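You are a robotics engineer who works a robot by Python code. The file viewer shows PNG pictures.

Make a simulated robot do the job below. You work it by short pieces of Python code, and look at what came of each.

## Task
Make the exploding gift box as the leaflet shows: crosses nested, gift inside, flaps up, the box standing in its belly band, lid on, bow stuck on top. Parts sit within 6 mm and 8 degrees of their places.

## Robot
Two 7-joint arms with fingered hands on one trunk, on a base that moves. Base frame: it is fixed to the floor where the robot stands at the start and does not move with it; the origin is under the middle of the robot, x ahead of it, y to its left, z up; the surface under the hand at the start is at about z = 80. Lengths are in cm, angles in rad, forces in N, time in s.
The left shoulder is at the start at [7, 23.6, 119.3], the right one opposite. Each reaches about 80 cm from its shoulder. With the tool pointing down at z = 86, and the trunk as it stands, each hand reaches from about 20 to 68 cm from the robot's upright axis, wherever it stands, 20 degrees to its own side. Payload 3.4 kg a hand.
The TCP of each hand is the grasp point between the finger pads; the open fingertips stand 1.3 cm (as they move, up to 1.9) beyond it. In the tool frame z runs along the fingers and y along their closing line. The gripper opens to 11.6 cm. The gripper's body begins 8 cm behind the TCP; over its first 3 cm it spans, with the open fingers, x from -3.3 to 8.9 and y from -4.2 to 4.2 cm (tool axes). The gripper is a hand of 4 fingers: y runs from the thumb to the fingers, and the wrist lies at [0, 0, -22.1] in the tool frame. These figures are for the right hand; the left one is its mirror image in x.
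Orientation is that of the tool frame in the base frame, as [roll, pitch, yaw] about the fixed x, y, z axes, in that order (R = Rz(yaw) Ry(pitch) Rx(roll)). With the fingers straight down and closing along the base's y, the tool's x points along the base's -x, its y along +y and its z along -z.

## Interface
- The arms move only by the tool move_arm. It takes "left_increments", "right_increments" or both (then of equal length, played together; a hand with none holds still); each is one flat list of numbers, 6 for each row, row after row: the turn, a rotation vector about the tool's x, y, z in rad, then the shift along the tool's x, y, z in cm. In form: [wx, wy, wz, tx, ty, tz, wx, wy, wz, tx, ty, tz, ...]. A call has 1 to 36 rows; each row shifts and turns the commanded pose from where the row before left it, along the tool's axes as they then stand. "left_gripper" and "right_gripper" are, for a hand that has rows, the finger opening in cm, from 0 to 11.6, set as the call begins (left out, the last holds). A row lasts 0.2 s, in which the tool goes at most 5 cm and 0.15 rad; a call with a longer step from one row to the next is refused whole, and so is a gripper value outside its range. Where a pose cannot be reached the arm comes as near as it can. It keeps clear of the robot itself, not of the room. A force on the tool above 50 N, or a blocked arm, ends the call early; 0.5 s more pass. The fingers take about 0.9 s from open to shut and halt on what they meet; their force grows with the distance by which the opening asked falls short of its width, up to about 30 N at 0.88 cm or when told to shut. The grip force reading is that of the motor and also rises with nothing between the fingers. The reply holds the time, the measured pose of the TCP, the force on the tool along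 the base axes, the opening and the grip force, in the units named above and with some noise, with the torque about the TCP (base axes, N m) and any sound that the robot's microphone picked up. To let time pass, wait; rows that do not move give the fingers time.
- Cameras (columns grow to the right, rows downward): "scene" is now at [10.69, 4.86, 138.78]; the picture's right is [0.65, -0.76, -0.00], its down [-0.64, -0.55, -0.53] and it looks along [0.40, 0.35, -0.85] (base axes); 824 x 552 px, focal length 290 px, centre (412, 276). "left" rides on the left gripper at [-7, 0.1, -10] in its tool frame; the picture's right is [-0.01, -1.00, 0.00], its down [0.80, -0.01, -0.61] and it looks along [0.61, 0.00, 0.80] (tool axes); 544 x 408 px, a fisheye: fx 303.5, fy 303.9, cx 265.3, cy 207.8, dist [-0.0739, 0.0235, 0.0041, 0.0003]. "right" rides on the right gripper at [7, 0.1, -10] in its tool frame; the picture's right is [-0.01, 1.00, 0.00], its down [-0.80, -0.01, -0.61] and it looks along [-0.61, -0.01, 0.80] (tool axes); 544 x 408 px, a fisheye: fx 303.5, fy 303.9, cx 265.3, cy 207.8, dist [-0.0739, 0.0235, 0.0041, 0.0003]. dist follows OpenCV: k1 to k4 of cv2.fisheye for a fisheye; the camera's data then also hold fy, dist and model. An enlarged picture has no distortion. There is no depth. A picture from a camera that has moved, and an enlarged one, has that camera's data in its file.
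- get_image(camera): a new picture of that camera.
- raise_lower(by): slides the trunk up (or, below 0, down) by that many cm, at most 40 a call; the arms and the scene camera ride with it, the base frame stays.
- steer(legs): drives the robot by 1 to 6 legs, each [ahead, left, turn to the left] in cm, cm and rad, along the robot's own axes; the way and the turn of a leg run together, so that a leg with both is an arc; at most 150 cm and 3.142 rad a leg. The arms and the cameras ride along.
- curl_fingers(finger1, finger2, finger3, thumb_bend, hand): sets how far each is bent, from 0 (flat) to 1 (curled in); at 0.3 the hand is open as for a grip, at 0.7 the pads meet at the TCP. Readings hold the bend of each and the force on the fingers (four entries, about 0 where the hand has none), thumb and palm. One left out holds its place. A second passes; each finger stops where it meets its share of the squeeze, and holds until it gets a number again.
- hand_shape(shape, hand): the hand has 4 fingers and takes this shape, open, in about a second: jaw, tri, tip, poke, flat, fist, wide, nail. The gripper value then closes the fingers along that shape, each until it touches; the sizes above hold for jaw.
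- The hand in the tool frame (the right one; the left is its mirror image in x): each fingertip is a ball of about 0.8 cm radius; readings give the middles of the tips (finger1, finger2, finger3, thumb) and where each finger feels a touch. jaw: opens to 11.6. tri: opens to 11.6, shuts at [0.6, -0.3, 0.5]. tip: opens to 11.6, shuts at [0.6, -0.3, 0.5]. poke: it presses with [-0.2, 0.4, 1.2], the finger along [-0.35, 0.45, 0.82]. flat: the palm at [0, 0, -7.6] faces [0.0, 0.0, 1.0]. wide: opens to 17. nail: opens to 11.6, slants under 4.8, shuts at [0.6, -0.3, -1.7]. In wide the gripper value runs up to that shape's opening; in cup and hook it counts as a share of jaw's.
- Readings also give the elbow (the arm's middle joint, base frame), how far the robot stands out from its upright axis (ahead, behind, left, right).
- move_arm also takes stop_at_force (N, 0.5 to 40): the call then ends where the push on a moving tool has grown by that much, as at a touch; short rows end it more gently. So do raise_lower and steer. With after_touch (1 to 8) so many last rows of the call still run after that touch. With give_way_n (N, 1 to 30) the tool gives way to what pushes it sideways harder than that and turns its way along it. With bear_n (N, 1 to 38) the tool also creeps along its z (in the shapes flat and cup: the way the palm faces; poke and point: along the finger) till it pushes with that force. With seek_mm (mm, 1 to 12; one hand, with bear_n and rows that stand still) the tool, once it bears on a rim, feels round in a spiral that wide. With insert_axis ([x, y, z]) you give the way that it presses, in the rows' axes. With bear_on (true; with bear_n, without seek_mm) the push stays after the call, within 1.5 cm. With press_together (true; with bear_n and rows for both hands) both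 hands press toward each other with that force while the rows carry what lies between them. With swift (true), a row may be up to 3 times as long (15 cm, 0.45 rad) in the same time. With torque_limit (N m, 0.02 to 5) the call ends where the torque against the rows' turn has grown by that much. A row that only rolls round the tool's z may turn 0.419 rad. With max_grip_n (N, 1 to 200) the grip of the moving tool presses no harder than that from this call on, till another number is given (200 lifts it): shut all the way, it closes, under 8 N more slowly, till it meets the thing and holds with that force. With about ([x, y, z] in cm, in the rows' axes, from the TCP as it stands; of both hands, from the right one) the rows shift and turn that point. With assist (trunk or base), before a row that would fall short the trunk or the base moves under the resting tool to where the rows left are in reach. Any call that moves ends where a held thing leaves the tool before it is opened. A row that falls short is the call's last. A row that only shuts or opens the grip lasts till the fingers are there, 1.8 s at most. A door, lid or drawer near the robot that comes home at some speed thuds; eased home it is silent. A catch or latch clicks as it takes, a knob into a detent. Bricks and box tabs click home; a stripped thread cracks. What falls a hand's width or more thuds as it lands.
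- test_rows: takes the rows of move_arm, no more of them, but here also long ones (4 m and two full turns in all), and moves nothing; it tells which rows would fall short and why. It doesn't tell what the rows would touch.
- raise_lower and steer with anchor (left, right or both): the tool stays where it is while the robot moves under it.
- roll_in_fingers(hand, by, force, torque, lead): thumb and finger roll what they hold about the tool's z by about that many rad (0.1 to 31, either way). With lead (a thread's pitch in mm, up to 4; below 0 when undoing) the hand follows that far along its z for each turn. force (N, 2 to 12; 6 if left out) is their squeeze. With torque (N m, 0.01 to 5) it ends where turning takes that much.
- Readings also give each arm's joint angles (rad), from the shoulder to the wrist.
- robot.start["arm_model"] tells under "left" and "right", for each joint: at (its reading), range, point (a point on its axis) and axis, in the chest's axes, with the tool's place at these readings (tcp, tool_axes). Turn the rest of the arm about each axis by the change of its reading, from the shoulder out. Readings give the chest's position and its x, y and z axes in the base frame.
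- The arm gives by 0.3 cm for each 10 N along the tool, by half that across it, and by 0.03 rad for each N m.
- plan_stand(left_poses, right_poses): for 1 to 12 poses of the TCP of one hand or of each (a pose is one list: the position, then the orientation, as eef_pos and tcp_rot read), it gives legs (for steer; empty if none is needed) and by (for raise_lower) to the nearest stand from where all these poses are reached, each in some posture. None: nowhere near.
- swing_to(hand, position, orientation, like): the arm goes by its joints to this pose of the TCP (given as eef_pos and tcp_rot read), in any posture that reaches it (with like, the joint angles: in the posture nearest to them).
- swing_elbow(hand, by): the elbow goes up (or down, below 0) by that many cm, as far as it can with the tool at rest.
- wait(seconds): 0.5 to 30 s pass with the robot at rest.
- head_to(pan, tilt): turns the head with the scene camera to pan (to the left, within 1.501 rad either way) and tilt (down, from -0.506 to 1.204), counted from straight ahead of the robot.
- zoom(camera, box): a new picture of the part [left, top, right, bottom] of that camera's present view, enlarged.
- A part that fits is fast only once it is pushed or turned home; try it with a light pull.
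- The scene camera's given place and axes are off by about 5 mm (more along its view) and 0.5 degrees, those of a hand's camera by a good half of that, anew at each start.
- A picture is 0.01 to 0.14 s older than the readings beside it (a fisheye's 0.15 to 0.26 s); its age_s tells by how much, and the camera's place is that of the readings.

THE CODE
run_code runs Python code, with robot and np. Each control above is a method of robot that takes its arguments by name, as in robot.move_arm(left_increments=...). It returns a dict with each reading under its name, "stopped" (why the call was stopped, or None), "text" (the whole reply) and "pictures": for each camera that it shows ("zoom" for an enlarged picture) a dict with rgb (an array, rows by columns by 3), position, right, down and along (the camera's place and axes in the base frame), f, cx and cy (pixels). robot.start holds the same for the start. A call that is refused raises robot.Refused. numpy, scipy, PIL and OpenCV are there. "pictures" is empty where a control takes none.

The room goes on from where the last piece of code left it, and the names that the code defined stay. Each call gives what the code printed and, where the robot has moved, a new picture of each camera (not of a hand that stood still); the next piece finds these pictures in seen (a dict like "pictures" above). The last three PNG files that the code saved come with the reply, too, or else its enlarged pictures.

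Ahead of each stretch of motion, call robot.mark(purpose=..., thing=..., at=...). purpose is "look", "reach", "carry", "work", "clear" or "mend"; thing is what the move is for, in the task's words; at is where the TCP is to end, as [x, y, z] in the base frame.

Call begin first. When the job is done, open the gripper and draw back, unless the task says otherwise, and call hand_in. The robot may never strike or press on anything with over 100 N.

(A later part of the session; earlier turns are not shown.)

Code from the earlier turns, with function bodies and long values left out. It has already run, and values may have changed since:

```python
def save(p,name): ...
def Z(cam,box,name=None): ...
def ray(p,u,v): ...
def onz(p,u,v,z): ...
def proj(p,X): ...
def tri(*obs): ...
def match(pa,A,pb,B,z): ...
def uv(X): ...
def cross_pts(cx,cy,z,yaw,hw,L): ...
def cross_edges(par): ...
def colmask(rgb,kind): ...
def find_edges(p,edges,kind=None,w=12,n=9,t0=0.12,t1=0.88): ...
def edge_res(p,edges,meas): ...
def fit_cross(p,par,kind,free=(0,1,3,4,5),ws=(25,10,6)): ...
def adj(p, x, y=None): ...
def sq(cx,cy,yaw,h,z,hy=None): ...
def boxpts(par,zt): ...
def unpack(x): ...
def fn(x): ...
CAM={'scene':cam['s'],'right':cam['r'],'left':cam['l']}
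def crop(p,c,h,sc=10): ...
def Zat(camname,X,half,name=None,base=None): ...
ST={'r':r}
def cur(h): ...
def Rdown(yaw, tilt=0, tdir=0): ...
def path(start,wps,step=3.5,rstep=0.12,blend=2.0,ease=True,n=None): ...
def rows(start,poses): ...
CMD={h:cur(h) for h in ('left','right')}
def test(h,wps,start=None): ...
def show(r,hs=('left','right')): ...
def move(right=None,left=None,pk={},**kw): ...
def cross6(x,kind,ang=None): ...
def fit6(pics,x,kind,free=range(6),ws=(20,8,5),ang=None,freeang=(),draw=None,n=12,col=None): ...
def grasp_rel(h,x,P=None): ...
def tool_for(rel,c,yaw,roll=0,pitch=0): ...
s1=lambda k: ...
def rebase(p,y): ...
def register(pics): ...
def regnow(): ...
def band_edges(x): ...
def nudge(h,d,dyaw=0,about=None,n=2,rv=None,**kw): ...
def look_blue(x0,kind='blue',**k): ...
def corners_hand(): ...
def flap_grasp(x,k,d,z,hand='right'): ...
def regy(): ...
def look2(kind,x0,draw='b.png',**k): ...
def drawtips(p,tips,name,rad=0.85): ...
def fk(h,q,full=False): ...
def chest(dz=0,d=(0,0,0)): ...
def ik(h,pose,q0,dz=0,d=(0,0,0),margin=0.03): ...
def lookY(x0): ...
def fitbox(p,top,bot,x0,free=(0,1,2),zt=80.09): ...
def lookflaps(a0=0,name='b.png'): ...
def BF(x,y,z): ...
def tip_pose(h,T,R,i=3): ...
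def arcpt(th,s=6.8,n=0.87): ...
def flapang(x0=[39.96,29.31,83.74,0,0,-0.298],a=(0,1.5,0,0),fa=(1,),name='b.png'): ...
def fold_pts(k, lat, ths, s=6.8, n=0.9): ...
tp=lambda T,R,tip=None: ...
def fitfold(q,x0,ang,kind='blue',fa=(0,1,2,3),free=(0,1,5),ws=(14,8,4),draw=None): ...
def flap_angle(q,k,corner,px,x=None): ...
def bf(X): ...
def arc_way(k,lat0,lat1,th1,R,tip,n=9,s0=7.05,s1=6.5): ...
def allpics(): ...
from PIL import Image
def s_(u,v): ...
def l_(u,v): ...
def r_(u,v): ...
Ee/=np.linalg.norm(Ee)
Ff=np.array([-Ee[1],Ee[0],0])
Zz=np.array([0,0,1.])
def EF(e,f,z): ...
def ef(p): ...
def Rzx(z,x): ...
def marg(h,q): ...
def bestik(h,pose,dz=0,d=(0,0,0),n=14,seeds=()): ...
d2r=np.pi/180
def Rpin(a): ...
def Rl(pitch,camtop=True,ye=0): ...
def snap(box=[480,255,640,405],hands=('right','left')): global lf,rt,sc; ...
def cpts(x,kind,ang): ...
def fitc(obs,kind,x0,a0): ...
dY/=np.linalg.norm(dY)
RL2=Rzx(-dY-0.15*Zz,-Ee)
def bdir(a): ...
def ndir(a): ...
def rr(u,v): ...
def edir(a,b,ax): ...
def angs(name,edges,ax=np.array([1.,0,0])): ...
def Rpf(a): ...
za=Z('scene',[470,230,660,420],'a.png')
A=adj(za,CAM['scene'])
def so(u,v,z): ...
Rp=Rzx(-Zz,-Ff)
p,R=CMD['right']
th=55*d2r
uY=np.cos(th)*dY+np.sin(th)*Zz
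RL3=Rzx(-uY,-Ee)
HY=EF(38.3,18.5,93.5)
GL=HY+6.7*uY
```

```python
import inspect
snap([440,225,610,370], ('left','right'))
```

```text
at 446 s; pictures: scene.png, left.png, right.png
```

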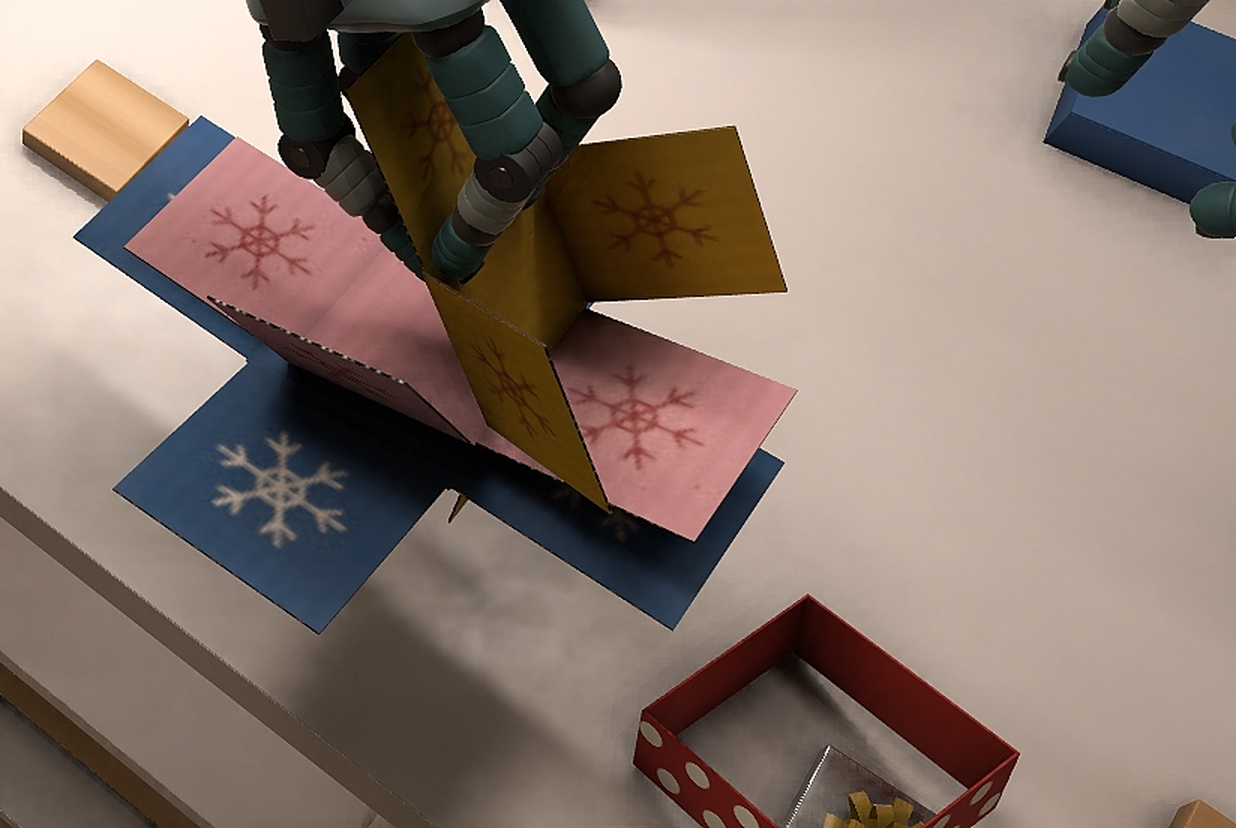

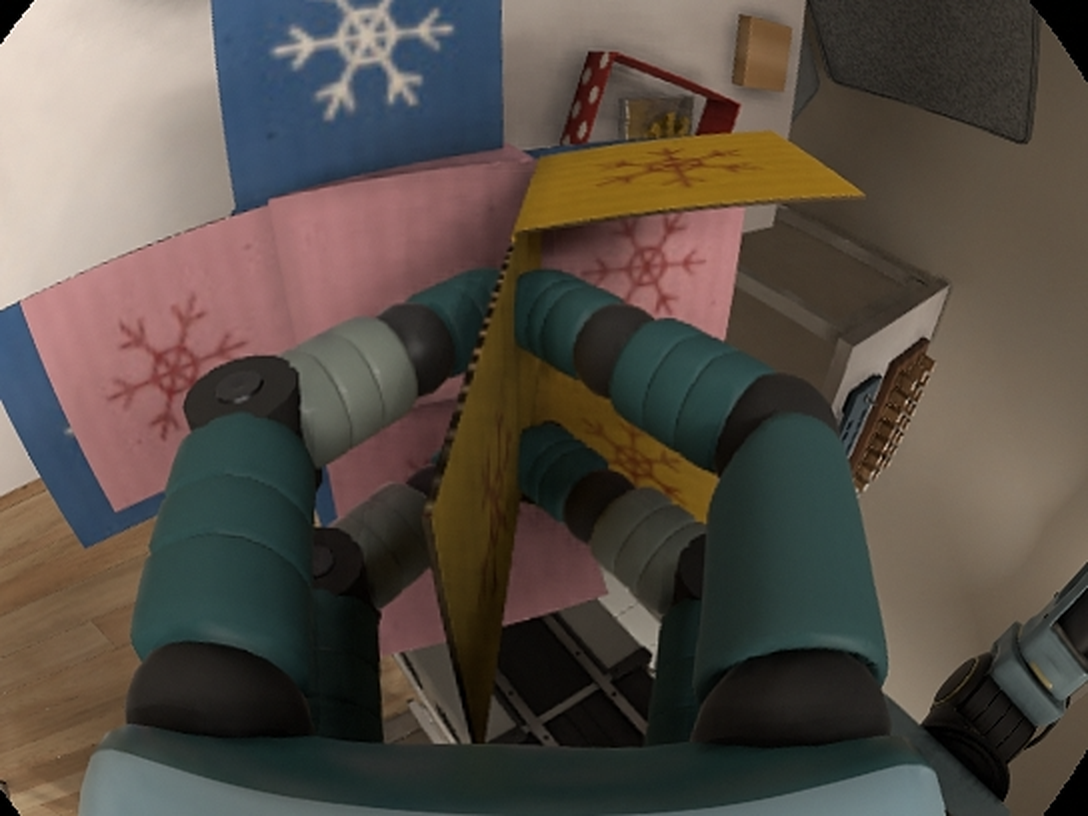

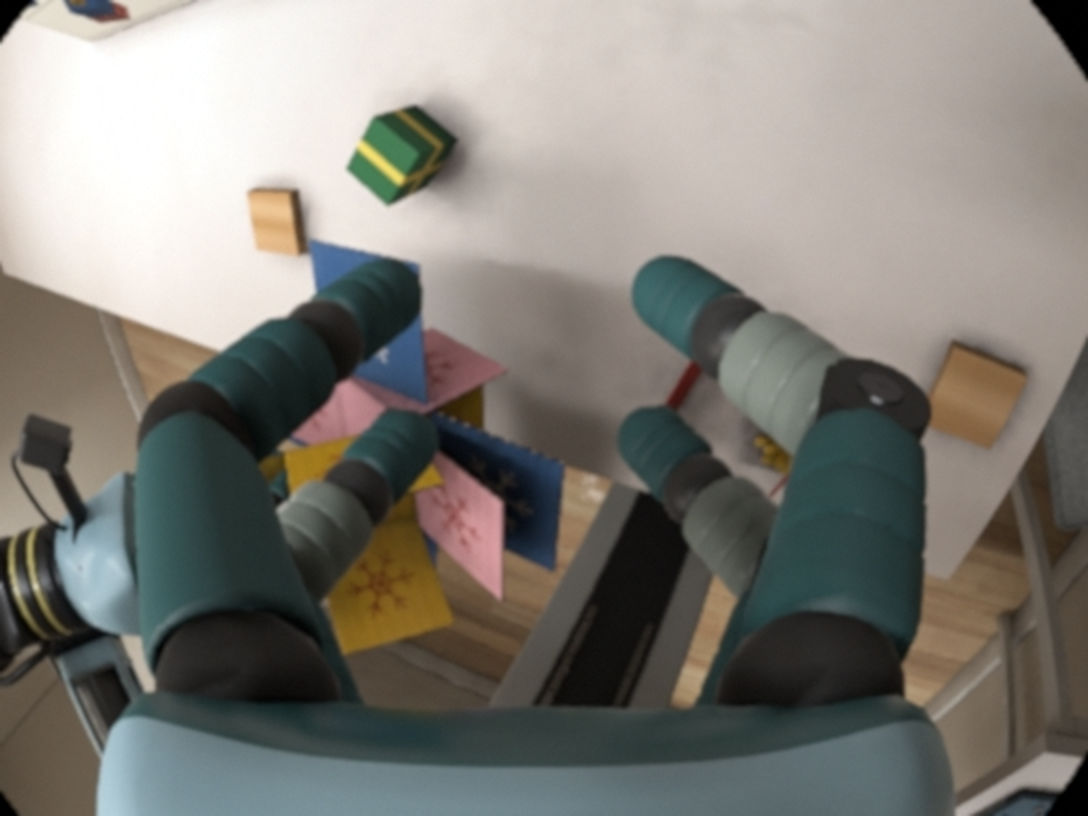

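```python
p1=Z('right',[130,100,300,330],'z1.png')
p2=Z('left',[80,0,380,220],'z2.png')
p3=Z('scene',[470,265,560,345],'z3.png')
print(ef(np.array(robot.get_image(camera='scene')['pictures']['scene']['position'])))
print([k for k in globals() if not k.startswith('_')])
```

```text
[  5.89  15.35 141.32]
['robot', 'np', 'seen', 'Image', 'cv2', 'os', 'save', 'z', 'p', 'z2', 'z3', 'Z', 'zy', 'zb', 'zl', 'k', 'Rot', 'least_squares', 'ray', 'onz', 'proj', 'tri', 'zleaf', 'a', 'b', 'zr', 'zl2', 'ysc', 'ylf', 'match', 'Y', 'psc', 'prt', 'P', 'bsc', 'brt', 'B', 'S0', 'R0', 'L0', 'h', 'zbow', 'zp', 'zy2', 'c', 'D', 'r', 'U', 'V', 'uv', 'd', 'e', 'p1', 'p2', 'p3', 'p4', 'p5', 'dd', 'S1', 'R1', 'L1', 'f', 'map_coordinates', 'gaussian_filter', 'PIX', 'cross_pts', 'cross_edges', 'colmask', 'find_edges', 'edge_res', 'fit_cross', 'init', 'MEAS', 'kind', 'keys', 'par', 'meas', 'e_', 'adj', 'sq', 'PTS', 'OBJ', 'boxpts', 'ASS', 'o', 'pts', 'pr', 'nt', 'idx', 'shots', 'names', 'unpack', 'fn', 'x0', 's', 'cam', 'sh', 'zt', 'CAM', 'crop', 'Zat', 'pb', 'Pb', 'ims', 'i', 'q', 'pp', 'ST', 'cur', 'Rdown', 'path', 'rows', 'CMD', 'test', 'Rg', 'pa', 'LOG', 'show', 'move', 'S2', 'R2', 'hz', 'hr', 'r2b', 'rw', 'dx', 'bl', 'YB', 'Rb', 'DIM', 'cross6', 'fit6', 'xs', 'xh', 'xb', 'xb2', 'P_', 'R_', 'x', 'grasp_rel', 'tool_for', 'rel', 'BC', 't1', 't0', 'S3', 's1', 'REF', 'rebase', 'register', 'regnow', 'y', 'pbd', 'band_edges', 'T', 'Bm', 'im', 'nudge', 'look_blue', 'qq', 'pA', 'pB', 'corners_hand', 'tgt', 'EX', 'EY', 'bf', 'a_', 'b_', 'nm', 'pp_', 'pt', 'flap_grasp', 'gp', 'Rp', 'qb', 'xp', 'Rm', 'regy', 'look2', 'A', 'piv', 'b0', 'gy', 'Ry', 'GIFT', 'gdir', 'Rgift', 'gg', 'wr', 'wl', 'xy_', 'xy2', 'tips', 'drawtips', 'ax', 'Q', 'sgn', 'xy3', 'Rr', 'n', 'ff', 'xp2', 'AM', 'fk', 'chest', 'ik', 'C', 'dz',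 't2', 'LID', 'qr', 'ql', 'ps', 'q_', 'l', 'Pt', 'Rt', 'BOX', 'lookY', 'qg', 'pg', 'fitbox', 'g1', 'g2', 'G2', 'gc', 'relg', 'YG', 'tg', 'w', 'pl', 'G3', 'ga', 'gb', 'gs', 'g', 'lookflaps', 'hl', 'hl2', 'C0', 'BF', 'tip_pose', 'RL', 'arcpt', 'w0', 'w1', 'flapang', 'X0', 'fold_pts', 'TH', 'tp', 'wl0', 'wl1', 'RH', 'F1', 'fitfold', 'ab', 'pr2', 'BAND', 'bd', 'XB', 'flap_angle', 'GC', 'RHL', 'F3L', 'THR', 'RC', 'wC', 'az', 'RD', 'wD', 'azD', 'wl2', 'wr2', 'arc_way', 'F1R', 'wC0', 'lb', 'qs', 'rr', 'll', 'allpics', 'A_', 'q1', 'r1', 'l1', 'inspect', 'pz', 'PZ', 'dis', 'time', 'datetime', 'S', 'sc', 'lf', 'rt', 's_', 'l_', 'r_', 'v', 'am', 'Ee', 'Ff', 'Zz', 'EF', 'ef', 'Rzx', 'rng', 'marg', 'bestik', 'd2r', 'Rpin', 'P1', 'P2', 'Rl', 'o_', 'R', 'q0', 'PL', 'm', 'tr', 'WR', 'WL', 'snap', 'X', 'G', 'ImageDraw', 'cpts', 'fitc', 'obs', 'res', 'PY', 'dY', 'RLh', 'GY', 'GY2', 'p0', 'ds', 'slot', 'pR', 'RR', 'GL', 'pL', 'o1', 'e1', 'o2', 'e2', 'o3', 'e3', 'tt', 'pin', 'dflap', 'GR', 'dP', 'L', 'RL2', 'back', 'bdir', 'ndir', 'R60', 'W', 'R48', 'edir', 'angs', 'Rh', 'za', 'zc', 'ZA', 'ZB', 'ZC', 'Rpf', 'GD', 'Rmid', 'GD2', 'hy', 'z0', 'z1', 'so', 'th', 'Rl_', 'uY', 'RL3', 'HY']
at 452 s; pictures: z1.png, z2.png, z3.png
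```

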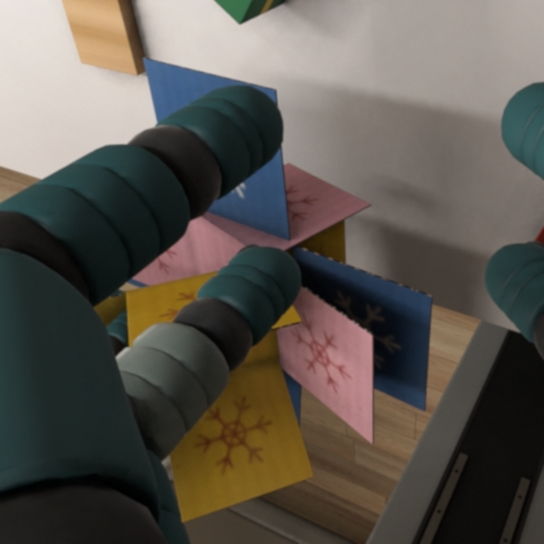

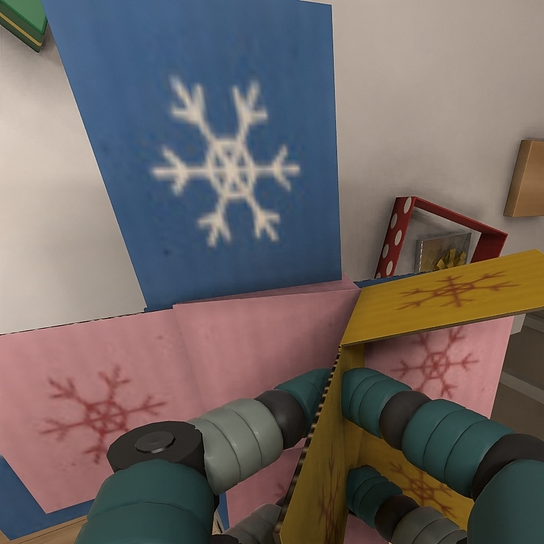

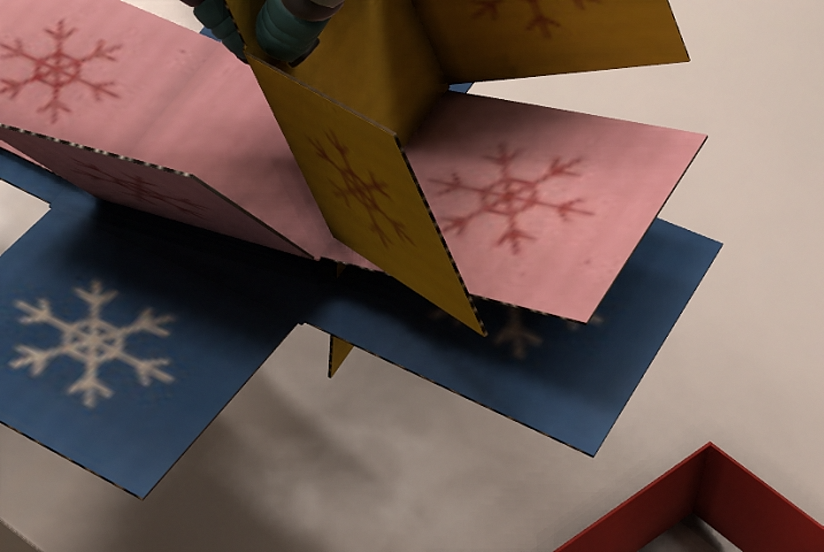

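```python
CMD['left']=cur('left');CMD['right']=cur('right')
P_,R_=CMD['left']
robot.mark(purpose='mend',thing='interlinked crosses',at=list(P_+[0,0,-6.5]))
r=move(left=[(P_+[0,0,-7.0],R_)],pk=dict(n=14),stop_at_force=2.5)
S=snap([440,225,610,370],('left','right'))
```

```text
t 455.2 stopped stopped in row 12 (left hand): the force on the tool changed by as much as was asked; the commanded pose now lies on the row's line, as far along as the tool got
left pos [29.4, 33.36, 94.01] rot [-2.537, -0.044, -2.848] F [-0.5, -1.1, 3.8] T [-0.01, -0.01, -0.01] w 0.41 gf 26.2 ff [21.0, 25.3, 26.2, 0.1, 23.2, 0.0]
   tips [[-1.88, 0.5, 0.16], [1.84, 0.45, 0.4], [1.89, -0.62, 0.35], [-1.84, -0.57, 0.09]] q [0.728, 0.92, -0.859, 1.899, -1.553, 1.312, -0.831] elbow [-1.68, 57.06, 109.58]
  + left_touch : [[-1.93, 0.07, 0.28], [1.77, 0.04, 0.34], [1.81, -0.12, 0.35], [-1.8, -0.01, 0.22]]
  + left joints allow a turn about the tool's z of : [2.094, -3.84]
  + stopped in row 12 (left hand) : the force on the tool changed by as much as was asked; the commanded pose now lies on the row's line, as far along as the tool got
at 456 s; pictures: scene, left, scene.png, left.png, right.png
```

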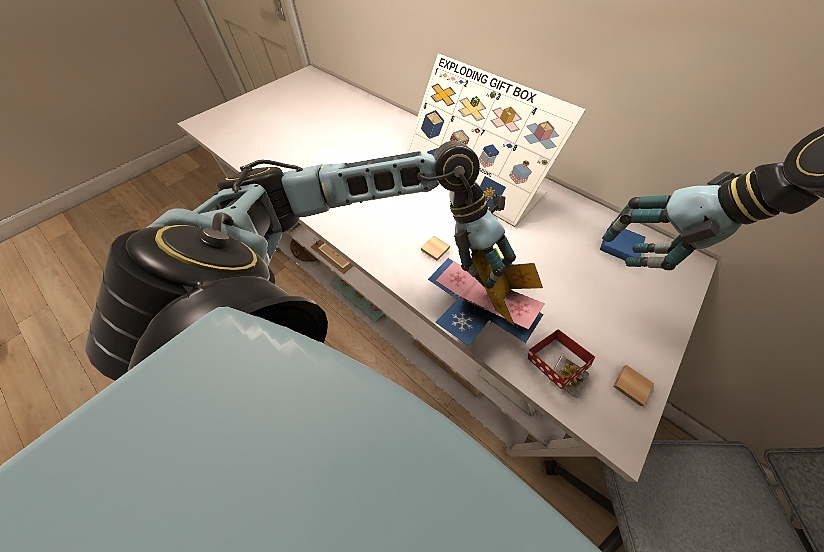

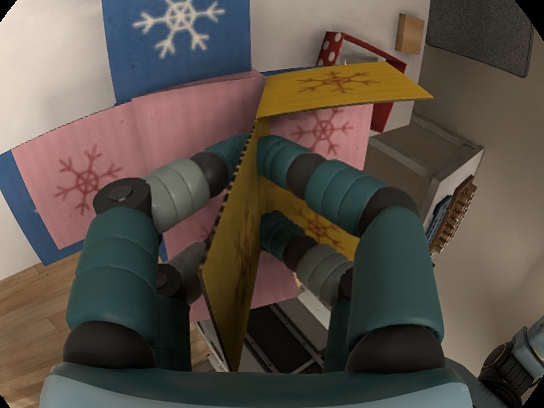

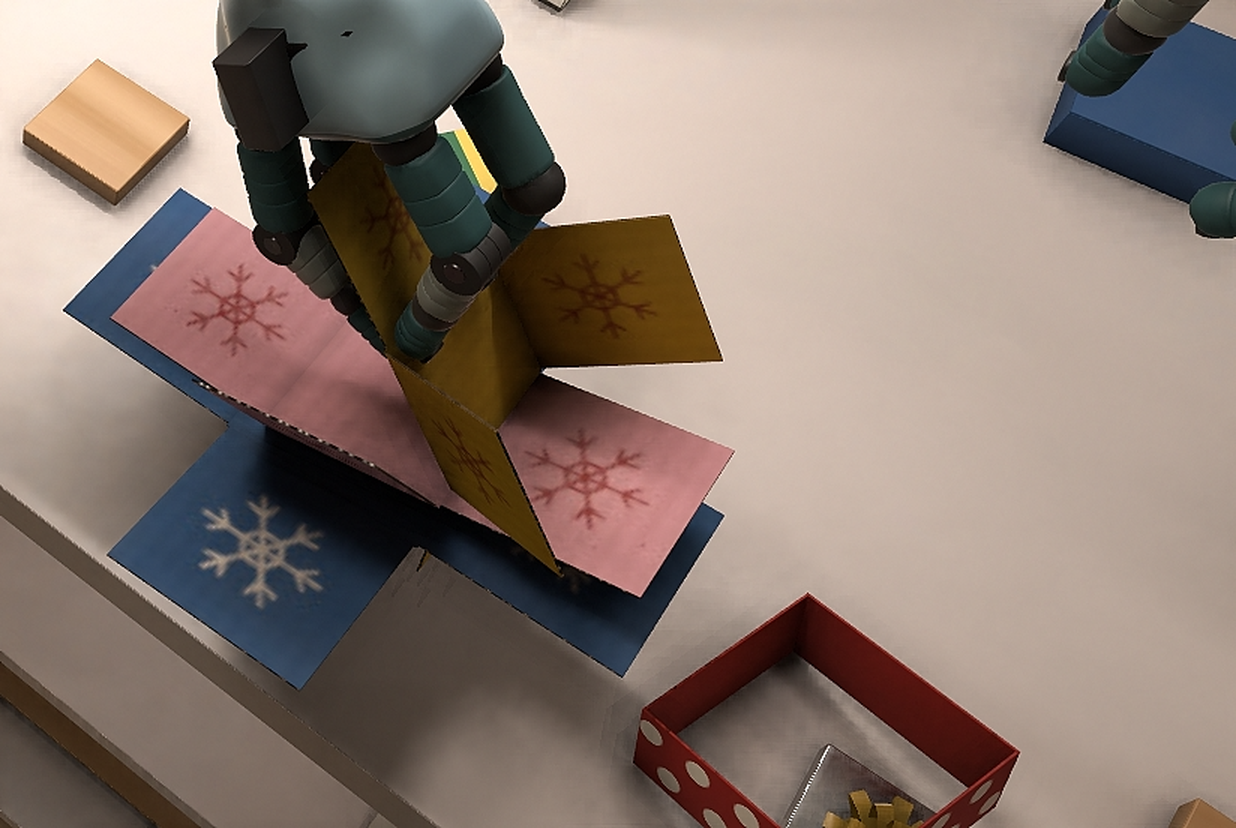

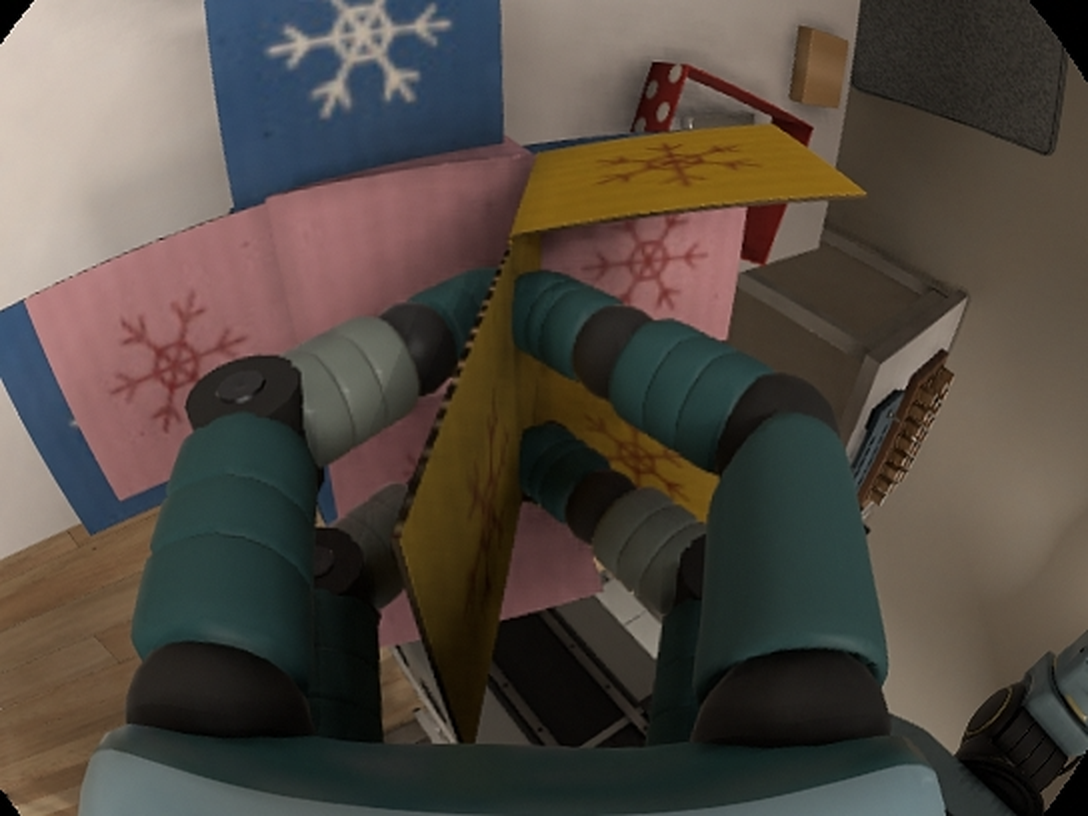

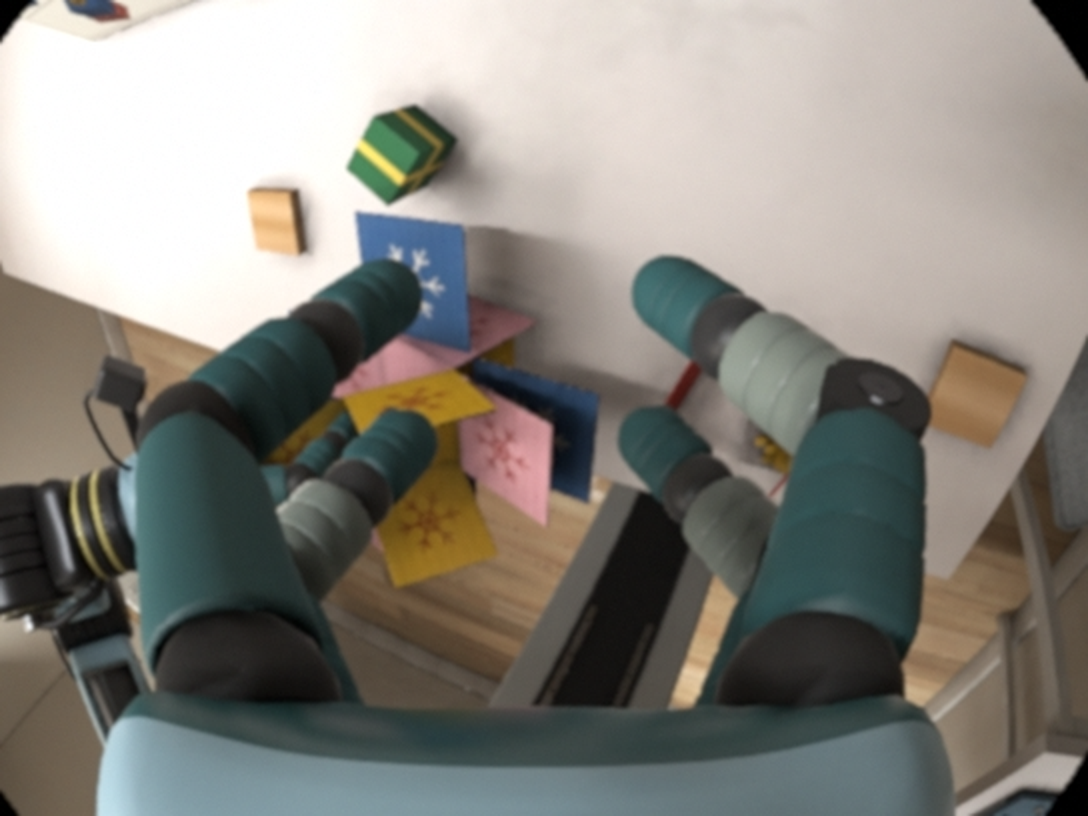

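```python
zr_=adj(Z('right',[160,90,320,250],'z1.png'),CAM['right'])
zl_=adj(Z('left',[90,0,300,150],'z2.png'),CAM['left'])
zs_=adj(Z('scene',[480,270,550,345],'z3.png'),CAM['scene'])
for nm,ob in dict(P2D=(s_(734,451),r_(552,424)),P2B=(s_(641,597),r_(547,526)),B2D=(s_(724,516),r_(599,395)),B2B=(s_(624,677),r_(588,502)),
  PCD=(s_(543,372),l_(533,155)),BDhC=(r_(470,351),l_(503,143)),PAD=(r_(397,337),l_(266,198)),YDtipC=(s_(722,360),r_(495,409),l_(772,125)),YDtipA=(s_(668,215),l_(865,195))).items():
    X,e=tri(*ob);print(nm,ef(X).round(2),e)
print('PD tip C on table',ef(onz(*r_(536,321),80.1)).round(2))
```

```text
P2D [41.74 11.47 91.09] [0.02, 0.02]
P2B [34.78 11.46 91.41] [0.0, 0.0]
B2D [41.58 10.31 87.67] [0.04, 0.04]
B2B [33.9  10.3  87.92] [0.02, 0.02]
PCD [41.83 18.21 88.74] [0.12, 0.12]
BDhC [41.8  18.24 87.06] [0.04, 0.04]
PAD [40.95 24.74 85.54] [0.42, 0.42]
YDtipC [43.31 13.51 92.9 ] [0.04, 0.06, 0.07]
YDtipA [43.54 17.48 97.59] [0.03, 0.03]
PD tip C on table [40.52 17.3  80.1 ]
at 462 s; pictures: z1.png, z2.png, z3.png
```

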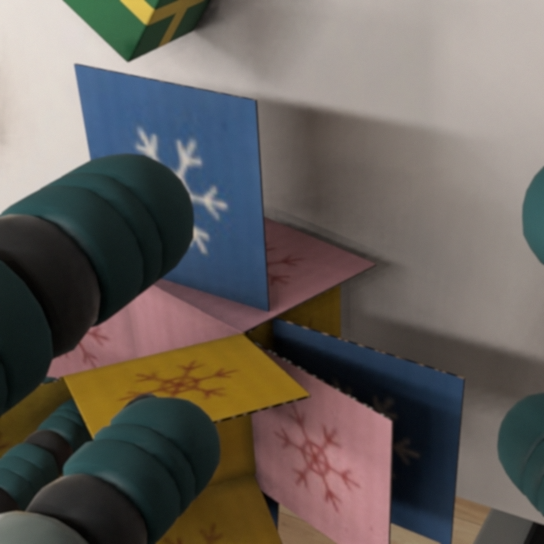

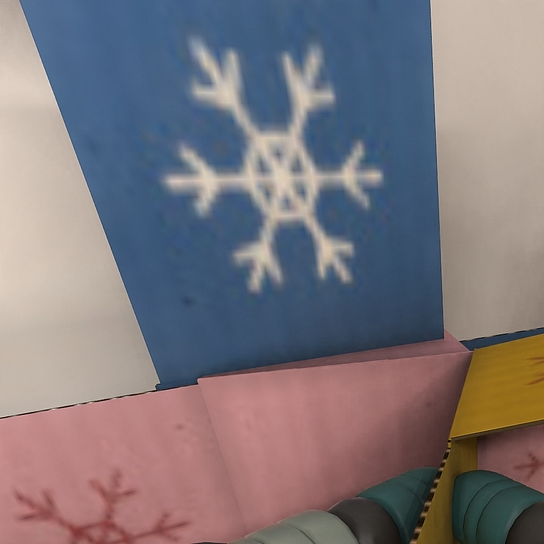

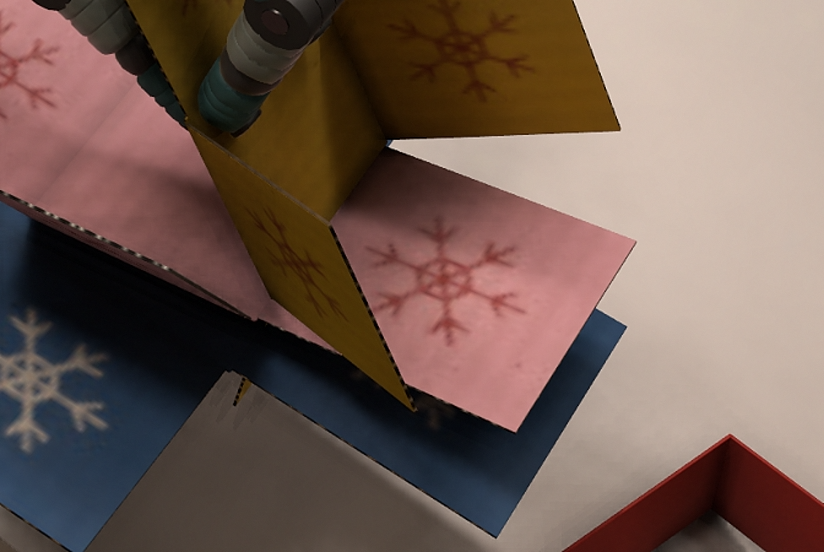

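```python
zz=lambda p,u,v:(p,u,v)
X,e=tri((zr_,244,331),(zl_,472,351),(zs_,386,146));print('PCD',ef(X).round(2),e);PCD=X
X,e=tri((zr_,269,310),(zl_,444,331));print('BD hinge C',ef(X).round(2),e)
o,d=ray(zr_,376,266)
from scipy.optimize import brentq
ts=np.linspace(5,45,4001);D_=np.linalg.norm(o+ts[:,None]*d-PCD,axis=1);i=np.where(np.diff(np.sign(D_-7.09)))[0];print('PD tip C',[ef(o+ts[k]*d).round(2) for k in i])
for (u,v) in ((75,64),(257,99)):
    for z_ in (86.5,87,87.5): print('BDtip',z_,ef(onz(zr_,u,v,z_)).round(2))
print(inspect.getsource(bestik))
for a_ in (0,8,12,16,25):
  for z_ in (86.5,80.8):
    print(a_,z_,bestik('right',(EF(44.6,19.3,z_),Rpf(-a_*d2r))))
```

```text
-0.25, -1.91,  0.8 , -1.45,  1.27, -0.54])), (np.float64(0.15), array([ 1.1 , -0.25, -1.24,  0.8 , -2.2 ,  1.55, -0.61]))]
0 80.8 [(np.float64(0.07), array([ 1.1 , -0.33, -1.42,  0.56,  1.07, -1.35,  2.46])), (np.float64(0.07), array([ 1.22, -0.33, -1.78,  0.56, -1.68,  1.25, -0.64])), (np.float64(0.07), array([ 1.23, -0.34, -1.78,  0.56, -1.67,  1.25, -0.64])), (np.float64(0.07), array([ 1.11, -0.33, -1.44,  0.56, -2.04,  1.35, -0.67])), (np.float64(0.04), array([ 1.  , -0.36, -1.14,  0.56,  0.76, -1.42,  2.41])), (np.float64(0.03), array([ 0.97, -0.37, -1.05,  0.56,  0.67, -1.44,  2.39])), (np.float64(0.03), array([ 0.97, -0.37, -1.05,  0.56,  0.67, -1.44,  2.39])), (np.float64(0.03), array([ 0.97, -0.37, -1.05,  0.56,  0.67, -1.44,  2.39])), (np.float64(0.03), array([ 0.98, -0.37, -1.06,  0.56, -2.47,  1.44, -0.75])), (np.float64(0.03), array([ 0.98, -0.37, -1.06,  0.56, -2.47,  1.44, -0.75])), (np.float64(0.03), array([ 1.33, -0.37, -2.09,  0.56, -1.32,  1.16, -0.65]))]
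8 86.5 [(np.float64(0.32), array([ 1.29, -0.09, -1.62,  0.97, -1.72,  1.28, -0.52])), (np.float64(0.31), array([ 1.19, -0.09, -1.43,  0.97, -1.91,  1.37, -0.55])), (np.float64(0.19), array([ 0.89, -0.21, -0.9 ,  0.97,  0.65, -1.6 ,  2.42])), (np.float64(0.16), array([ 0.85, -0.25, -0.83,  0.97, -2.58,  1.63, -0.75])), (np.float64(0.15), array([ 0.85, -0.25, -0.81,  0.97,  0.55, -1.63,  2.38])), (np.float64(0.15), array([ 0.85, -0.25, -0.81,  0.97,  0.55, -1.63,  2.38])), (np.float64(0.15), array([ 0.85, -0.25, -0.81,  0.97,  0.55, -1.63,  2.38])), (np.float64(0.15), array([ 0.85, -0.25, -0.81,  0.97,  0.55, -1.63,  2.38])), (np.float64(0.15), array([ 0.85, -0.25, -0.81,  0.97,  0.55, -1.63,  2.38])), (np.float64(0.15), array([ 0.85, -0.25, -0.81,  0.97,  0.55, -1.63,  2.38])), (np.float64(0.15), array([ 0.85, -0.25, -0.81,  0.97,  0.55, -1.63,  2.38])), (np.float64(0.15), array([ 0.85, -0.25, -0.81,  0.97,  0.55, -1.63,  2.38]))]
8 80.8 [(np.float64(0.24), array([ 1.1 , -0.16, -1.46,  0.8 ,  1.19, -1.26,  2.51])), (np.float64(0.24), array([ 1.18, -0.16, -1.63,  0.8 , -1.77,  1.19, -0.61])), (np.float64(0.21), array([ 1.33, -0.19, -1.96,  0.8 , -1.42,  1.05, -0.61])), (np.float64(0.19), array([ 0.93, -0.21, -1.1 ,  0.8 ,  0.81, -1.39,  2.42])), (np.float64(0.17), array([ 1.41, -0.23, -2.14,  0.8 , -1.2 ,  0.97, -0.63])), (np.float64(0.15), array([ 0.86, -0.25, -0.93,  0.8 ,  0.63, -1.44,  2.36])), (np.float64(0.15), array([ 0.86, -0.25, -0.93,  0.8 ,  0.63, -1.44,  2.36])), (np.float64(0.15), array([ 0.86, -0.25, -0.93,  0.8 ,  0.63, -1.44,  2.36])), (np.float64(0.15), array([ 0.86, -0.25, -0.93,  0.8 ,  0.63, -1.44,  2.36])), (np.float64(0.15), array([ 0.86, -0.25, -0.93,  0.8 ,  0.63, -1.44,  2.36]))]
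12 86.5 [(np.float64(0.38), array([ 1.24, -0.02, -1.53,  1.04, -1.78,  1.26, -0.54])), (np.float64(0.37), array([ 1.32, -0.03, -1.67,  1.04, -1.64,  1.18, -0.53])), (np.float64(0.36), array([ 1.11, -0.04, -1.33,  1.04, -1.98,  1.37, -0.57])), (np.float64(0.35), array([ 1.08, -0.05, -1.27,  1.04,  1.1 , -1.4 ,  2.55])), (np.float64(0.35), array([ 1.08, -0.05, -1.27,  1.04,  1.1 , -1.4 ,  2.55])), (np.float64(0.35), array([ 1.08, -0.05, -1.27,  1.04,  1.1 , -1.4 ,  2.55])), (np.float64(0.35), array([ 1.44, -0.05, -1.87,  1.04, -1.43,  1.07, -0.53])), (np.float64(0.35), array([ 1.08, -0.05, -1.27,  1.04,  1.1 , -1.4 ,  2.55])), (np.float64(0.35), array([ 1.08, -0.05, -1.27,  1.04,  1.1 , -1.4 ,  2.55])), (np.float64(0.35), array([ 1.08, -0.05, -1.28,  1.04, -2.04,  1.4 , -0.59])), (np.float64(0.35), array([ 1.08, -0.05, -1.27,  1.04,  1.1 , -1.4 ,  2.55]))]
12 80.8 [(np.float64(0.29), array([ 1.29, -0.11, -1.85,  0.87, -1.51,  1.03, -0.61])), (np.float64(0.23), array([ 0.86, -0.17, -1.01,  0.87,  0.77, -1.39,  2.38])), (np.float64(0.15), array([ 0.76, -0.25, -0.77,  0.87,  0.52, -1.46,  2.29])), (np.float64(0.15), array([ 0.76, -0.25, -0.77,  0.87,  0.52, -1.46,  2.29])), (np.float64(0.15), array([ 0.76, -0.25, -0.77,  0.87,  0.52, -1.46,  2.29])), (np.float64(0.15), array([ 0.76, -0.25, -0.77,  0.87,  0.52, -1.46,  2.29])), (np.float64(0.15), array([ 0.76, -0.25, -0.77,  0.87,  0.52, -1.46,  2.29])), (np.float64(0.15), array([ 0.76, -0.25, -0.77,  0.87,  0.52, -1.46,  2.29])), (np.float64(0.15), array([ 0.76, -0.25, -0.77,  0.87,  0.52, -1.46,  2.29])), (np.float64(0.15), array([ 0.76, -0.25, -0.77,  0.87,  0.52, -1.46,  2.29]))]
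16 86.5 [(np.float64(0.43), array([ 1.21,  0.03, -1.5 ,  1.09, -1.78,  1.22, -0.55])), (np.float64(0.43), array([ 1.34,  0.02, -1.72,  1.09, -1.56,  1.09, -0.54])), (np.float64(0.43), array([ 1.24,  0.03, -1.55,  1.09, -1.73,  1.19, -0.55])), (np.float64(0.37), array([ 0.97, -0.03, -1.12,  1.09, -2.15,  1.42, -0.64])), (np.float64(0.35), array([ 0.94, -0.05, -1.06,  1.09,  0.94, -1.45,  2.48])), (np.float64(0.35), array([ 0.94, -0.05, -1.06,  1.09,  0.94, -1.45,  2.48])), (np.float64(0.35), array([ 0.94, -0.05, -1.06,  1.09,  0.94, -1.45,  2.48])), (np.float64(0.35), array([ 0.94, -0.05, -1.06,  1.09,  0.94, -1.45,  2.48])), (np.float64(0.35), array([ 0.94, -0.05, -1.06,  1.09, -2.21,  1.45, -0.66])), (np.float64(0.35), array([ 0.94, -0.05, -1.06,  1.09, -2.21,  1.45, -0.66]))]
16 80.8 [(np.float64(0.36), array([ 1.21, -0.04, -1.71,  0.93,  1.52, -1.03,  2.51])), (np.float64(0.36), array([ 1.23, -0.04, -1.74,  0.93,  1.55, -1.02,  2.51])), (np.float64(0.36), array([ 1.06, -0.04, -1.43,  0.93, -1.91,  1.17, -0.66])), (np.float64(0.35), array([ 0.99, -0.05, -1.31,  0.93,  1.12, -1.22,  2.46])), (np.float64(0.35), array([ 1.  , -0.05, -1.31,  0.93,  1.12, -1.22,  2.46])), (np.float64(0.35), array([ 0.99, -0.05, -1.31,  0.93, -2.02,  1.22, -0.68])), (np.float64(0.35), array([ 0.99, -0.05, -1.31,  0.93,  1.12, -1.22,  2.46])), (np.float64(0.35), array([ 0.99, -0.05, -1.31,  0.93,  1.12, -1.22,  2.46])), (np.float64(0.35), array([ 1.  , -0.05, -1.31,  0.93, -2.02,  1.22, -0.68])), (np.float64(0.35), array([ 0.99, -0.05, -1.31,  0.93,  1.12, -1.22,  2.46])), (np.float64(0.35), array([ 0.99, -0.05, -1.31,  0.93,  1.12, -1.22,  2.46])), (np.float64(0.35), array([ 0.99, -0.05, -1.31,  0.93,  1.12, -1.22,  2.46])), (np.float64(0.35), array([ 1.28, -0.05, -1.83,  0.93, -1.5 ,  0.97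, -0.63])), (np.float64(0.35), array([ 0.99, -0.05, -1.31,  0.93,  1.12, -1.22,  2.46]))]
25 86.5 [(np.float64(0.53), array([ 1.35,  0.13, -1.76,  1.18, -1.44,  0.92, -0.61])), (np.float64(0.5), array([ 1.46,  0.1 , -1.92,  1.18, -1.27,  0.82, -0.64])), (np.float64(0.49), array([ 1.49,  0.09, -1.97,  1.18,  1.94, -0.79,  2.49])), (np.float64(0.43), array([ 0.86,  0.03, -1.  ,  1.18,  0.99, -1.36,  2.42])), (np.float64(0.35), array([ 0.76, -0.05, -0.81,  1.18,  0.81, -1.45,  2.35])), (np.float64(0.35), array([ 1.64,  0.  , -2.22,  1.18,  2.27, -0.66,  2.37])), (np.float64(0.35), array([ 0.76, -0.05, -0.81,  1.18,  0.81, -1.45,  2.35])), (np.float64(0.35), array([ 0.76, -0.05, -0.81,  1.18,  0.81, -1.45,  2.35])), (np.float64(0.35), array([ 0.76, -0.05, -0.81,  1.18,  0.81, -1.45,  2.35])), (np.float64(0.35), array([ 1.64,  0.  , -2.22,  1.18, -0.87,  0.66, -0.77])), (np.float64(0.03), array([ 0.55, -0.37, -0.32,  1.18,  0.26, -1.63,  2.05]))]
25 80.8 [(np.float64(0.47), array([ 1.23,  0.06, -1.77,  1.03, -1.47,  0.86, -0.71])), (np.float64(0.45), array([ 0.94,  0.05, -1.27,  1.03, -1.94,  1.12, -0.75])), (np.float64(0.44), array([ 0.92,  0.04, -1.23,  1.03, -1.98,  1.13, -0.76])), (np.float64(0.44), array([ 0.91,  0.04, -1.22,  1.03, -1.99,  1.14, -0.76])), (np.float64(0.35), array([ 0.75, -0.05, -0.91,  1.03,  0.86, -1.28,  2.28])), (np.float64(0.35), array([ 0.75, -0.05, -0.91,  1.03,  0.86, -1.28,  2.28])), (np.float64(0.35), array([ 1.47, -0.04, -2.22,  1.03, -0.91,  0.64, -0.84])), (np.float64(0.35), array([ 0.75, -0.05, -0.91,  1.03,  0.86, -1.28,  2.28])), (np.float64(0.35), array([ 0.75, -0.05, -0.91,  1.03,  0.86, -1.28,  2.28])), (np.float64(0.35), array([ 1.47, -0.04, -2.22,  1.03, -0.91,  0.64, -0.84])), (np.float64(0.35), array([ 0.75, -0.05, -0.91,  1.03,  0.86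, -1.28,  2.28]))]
at 462 s; pictures: none, as the robot has not moved
```

```python
X,e=tri((zr_,244,331),(zl_,472,351),(zs_,386,146));print('PCD',ef(X).round(2),e);PCD=X
X,e=tri((zr_,269,310),(zl_,444,331));print('BD hinge C',ef(X).round(2),e)
o,d=ray(zr_,376,266)
ts=np.linspace(5,45,4001);D_=np.linalg.norm(o+ts[:,None]*d-PCD,axis=1);i=np.where(np.diff(np.sign(D_-7.09)))[0];print('PD tip C',[ef(o+ts[k]*d).round(2) for k in i])
for (u,v) in ((75,64),(257,99)):
    for z_ in (86.5,87,87.5): print('BDtip',z_,ef(onz(zr_,u,v,z_)).round(2))
for z_ in (87,87.5,88): print('PAD',ef(onz(zl_,197,378,z_)).round(2),'B AD',ef(onz(zl_,155,385,z_)).round(2))
print(ef(cur('left')[0]))
```

```text
PCD [41.85 18.26 88.79] [0.06, 0.08, 0.06]
BD hinge C [41.92 18.15 87.17] [0.13, 0.13]
PD tip C [array([46.17, 12.71, 89.76]), array([41.45, 16.16, 82.03])]
BDtip 86.5 [49.47 25.69 86.5 ]
BDtip 87 [49.67 25.24 87.  ]
BDtip 87.5 [49.87 24.79 87.5 ]
BDtip 86.5 [49.3  18.41 86.5 ]
BDtip 87 [49.51 18.11 87.  ]
BDtip 87.5 [49.71 17.8  87.5 ]
PAD [41.9  25.21 87.  ] B AD [41.91 26.15 87.  ]
PAD [42.05 25.29 87.5 ] B AD [42.05 26.19 87.5 ]
PAD [42.19 25.36 88.  ] B AD [42.2  26.24 88.  ]
[38.53 22.19 94.01]
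at 462 s; pictures: none, as the robot has not moved
```

```python
P_,R_=cur('left');CMD['left']=(P_,R_)
c0=np.array([22.9,80.1]);h0=np.array([18.26,88.79]);v=h0-c0
wl=[]
for a_ in np.linspace(4,16,4)*d2r:
    q=c0+np.array([v[0]*np.cos(a_)-v[1]*np.sin(a_),v[0]*np.sin(a_)+v[1]*np.cos(a_)])-h0
    wl.append((P_+q[0]*Ff+q[1]*Zz,R_))
print([ef(w[0]).round(2) for w in wl])
robot.mark(purpose='mend',thing='interlinked crosses',at=list(wl[-1][0]))
r=move(left=wl,right=[(EF(47.5,13,95),Rpf(-16*d2r))],pk=dict(n=10),right_gripper=0.3,stop_at_force=6)
S=snap([440,225,610,370],('left','right'))
```

```text
[array([38.53, 21.6 , 93.67]), array([38.53, 21.03, 93.28]), array([38.53, 20.49, 92.86]), array([38.53, 19.98, 92.39])]
t 463.3 stopped stopped in row 3 (left hand): the force on the tool changed by as much as was asked; the commanded pose now lies on the row's line, as far along as the tool got
right pos [47.08, 23.99, 101.91] rot [-2.724, 0.003, 0.329] F [-0.3, 0.5, -0.5] T [-0.04, -0.02, -0.04] w 1.14 gf 0.0 ff [0.1, 0.1, 0.1, 0.1, 0.0, 0.1]
   tips [[1.95, 1.3, 0.38], [-1.96, 0.94, 0.45], [-1.9, -1.44, 0.4], [1.87, -1.18, 0.41]] q [1.674, 0.346, -1.731, 1.131, 2.033, -1.22, 2.251] elbow [33.19, -9.97, 124.21]
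left pos [29.52, 33.11, 93.71] rot [-2.536, -0.042, -2.849] F [-0.9, 0.0, 3.1] T [0.0, -0.06, 0.0] w 0.43 gf 26.3 ff [21.4, 25.8, 25.9, 0.1, 22.8, 0.0]
   tips [[-1.88, 0.5, 0.16], [1.84, 0.45, 0.4], [1.89, -0.62, 0.35], [-1.8, -0.51, 0.2]] q [0.731, 0.911, -0.864, 1.897, -1.562, 1.312, -0.826] elbow [-1.62, 56.83, 109.55]
  + left_touch : [[-1.91, 0.06, 0.14], [1.72, -0.06, 0.35], [1.98, -0.09, 0.3], [-1.82, 0.01, 0.16]]
  + left joints allow a turn about the tool's z of : [2.094, -3.84]
  + right joints allow a turn about the tool's z of : [1.047, -5.236]
  + stopped in row 3 (left hand) : the force on the tool changed by as much as was asked; the commanded pose now lies on the row's line, as far along as the tool got
at 464 s; pictures: scene, right, scene.png, left.png, right.png
```

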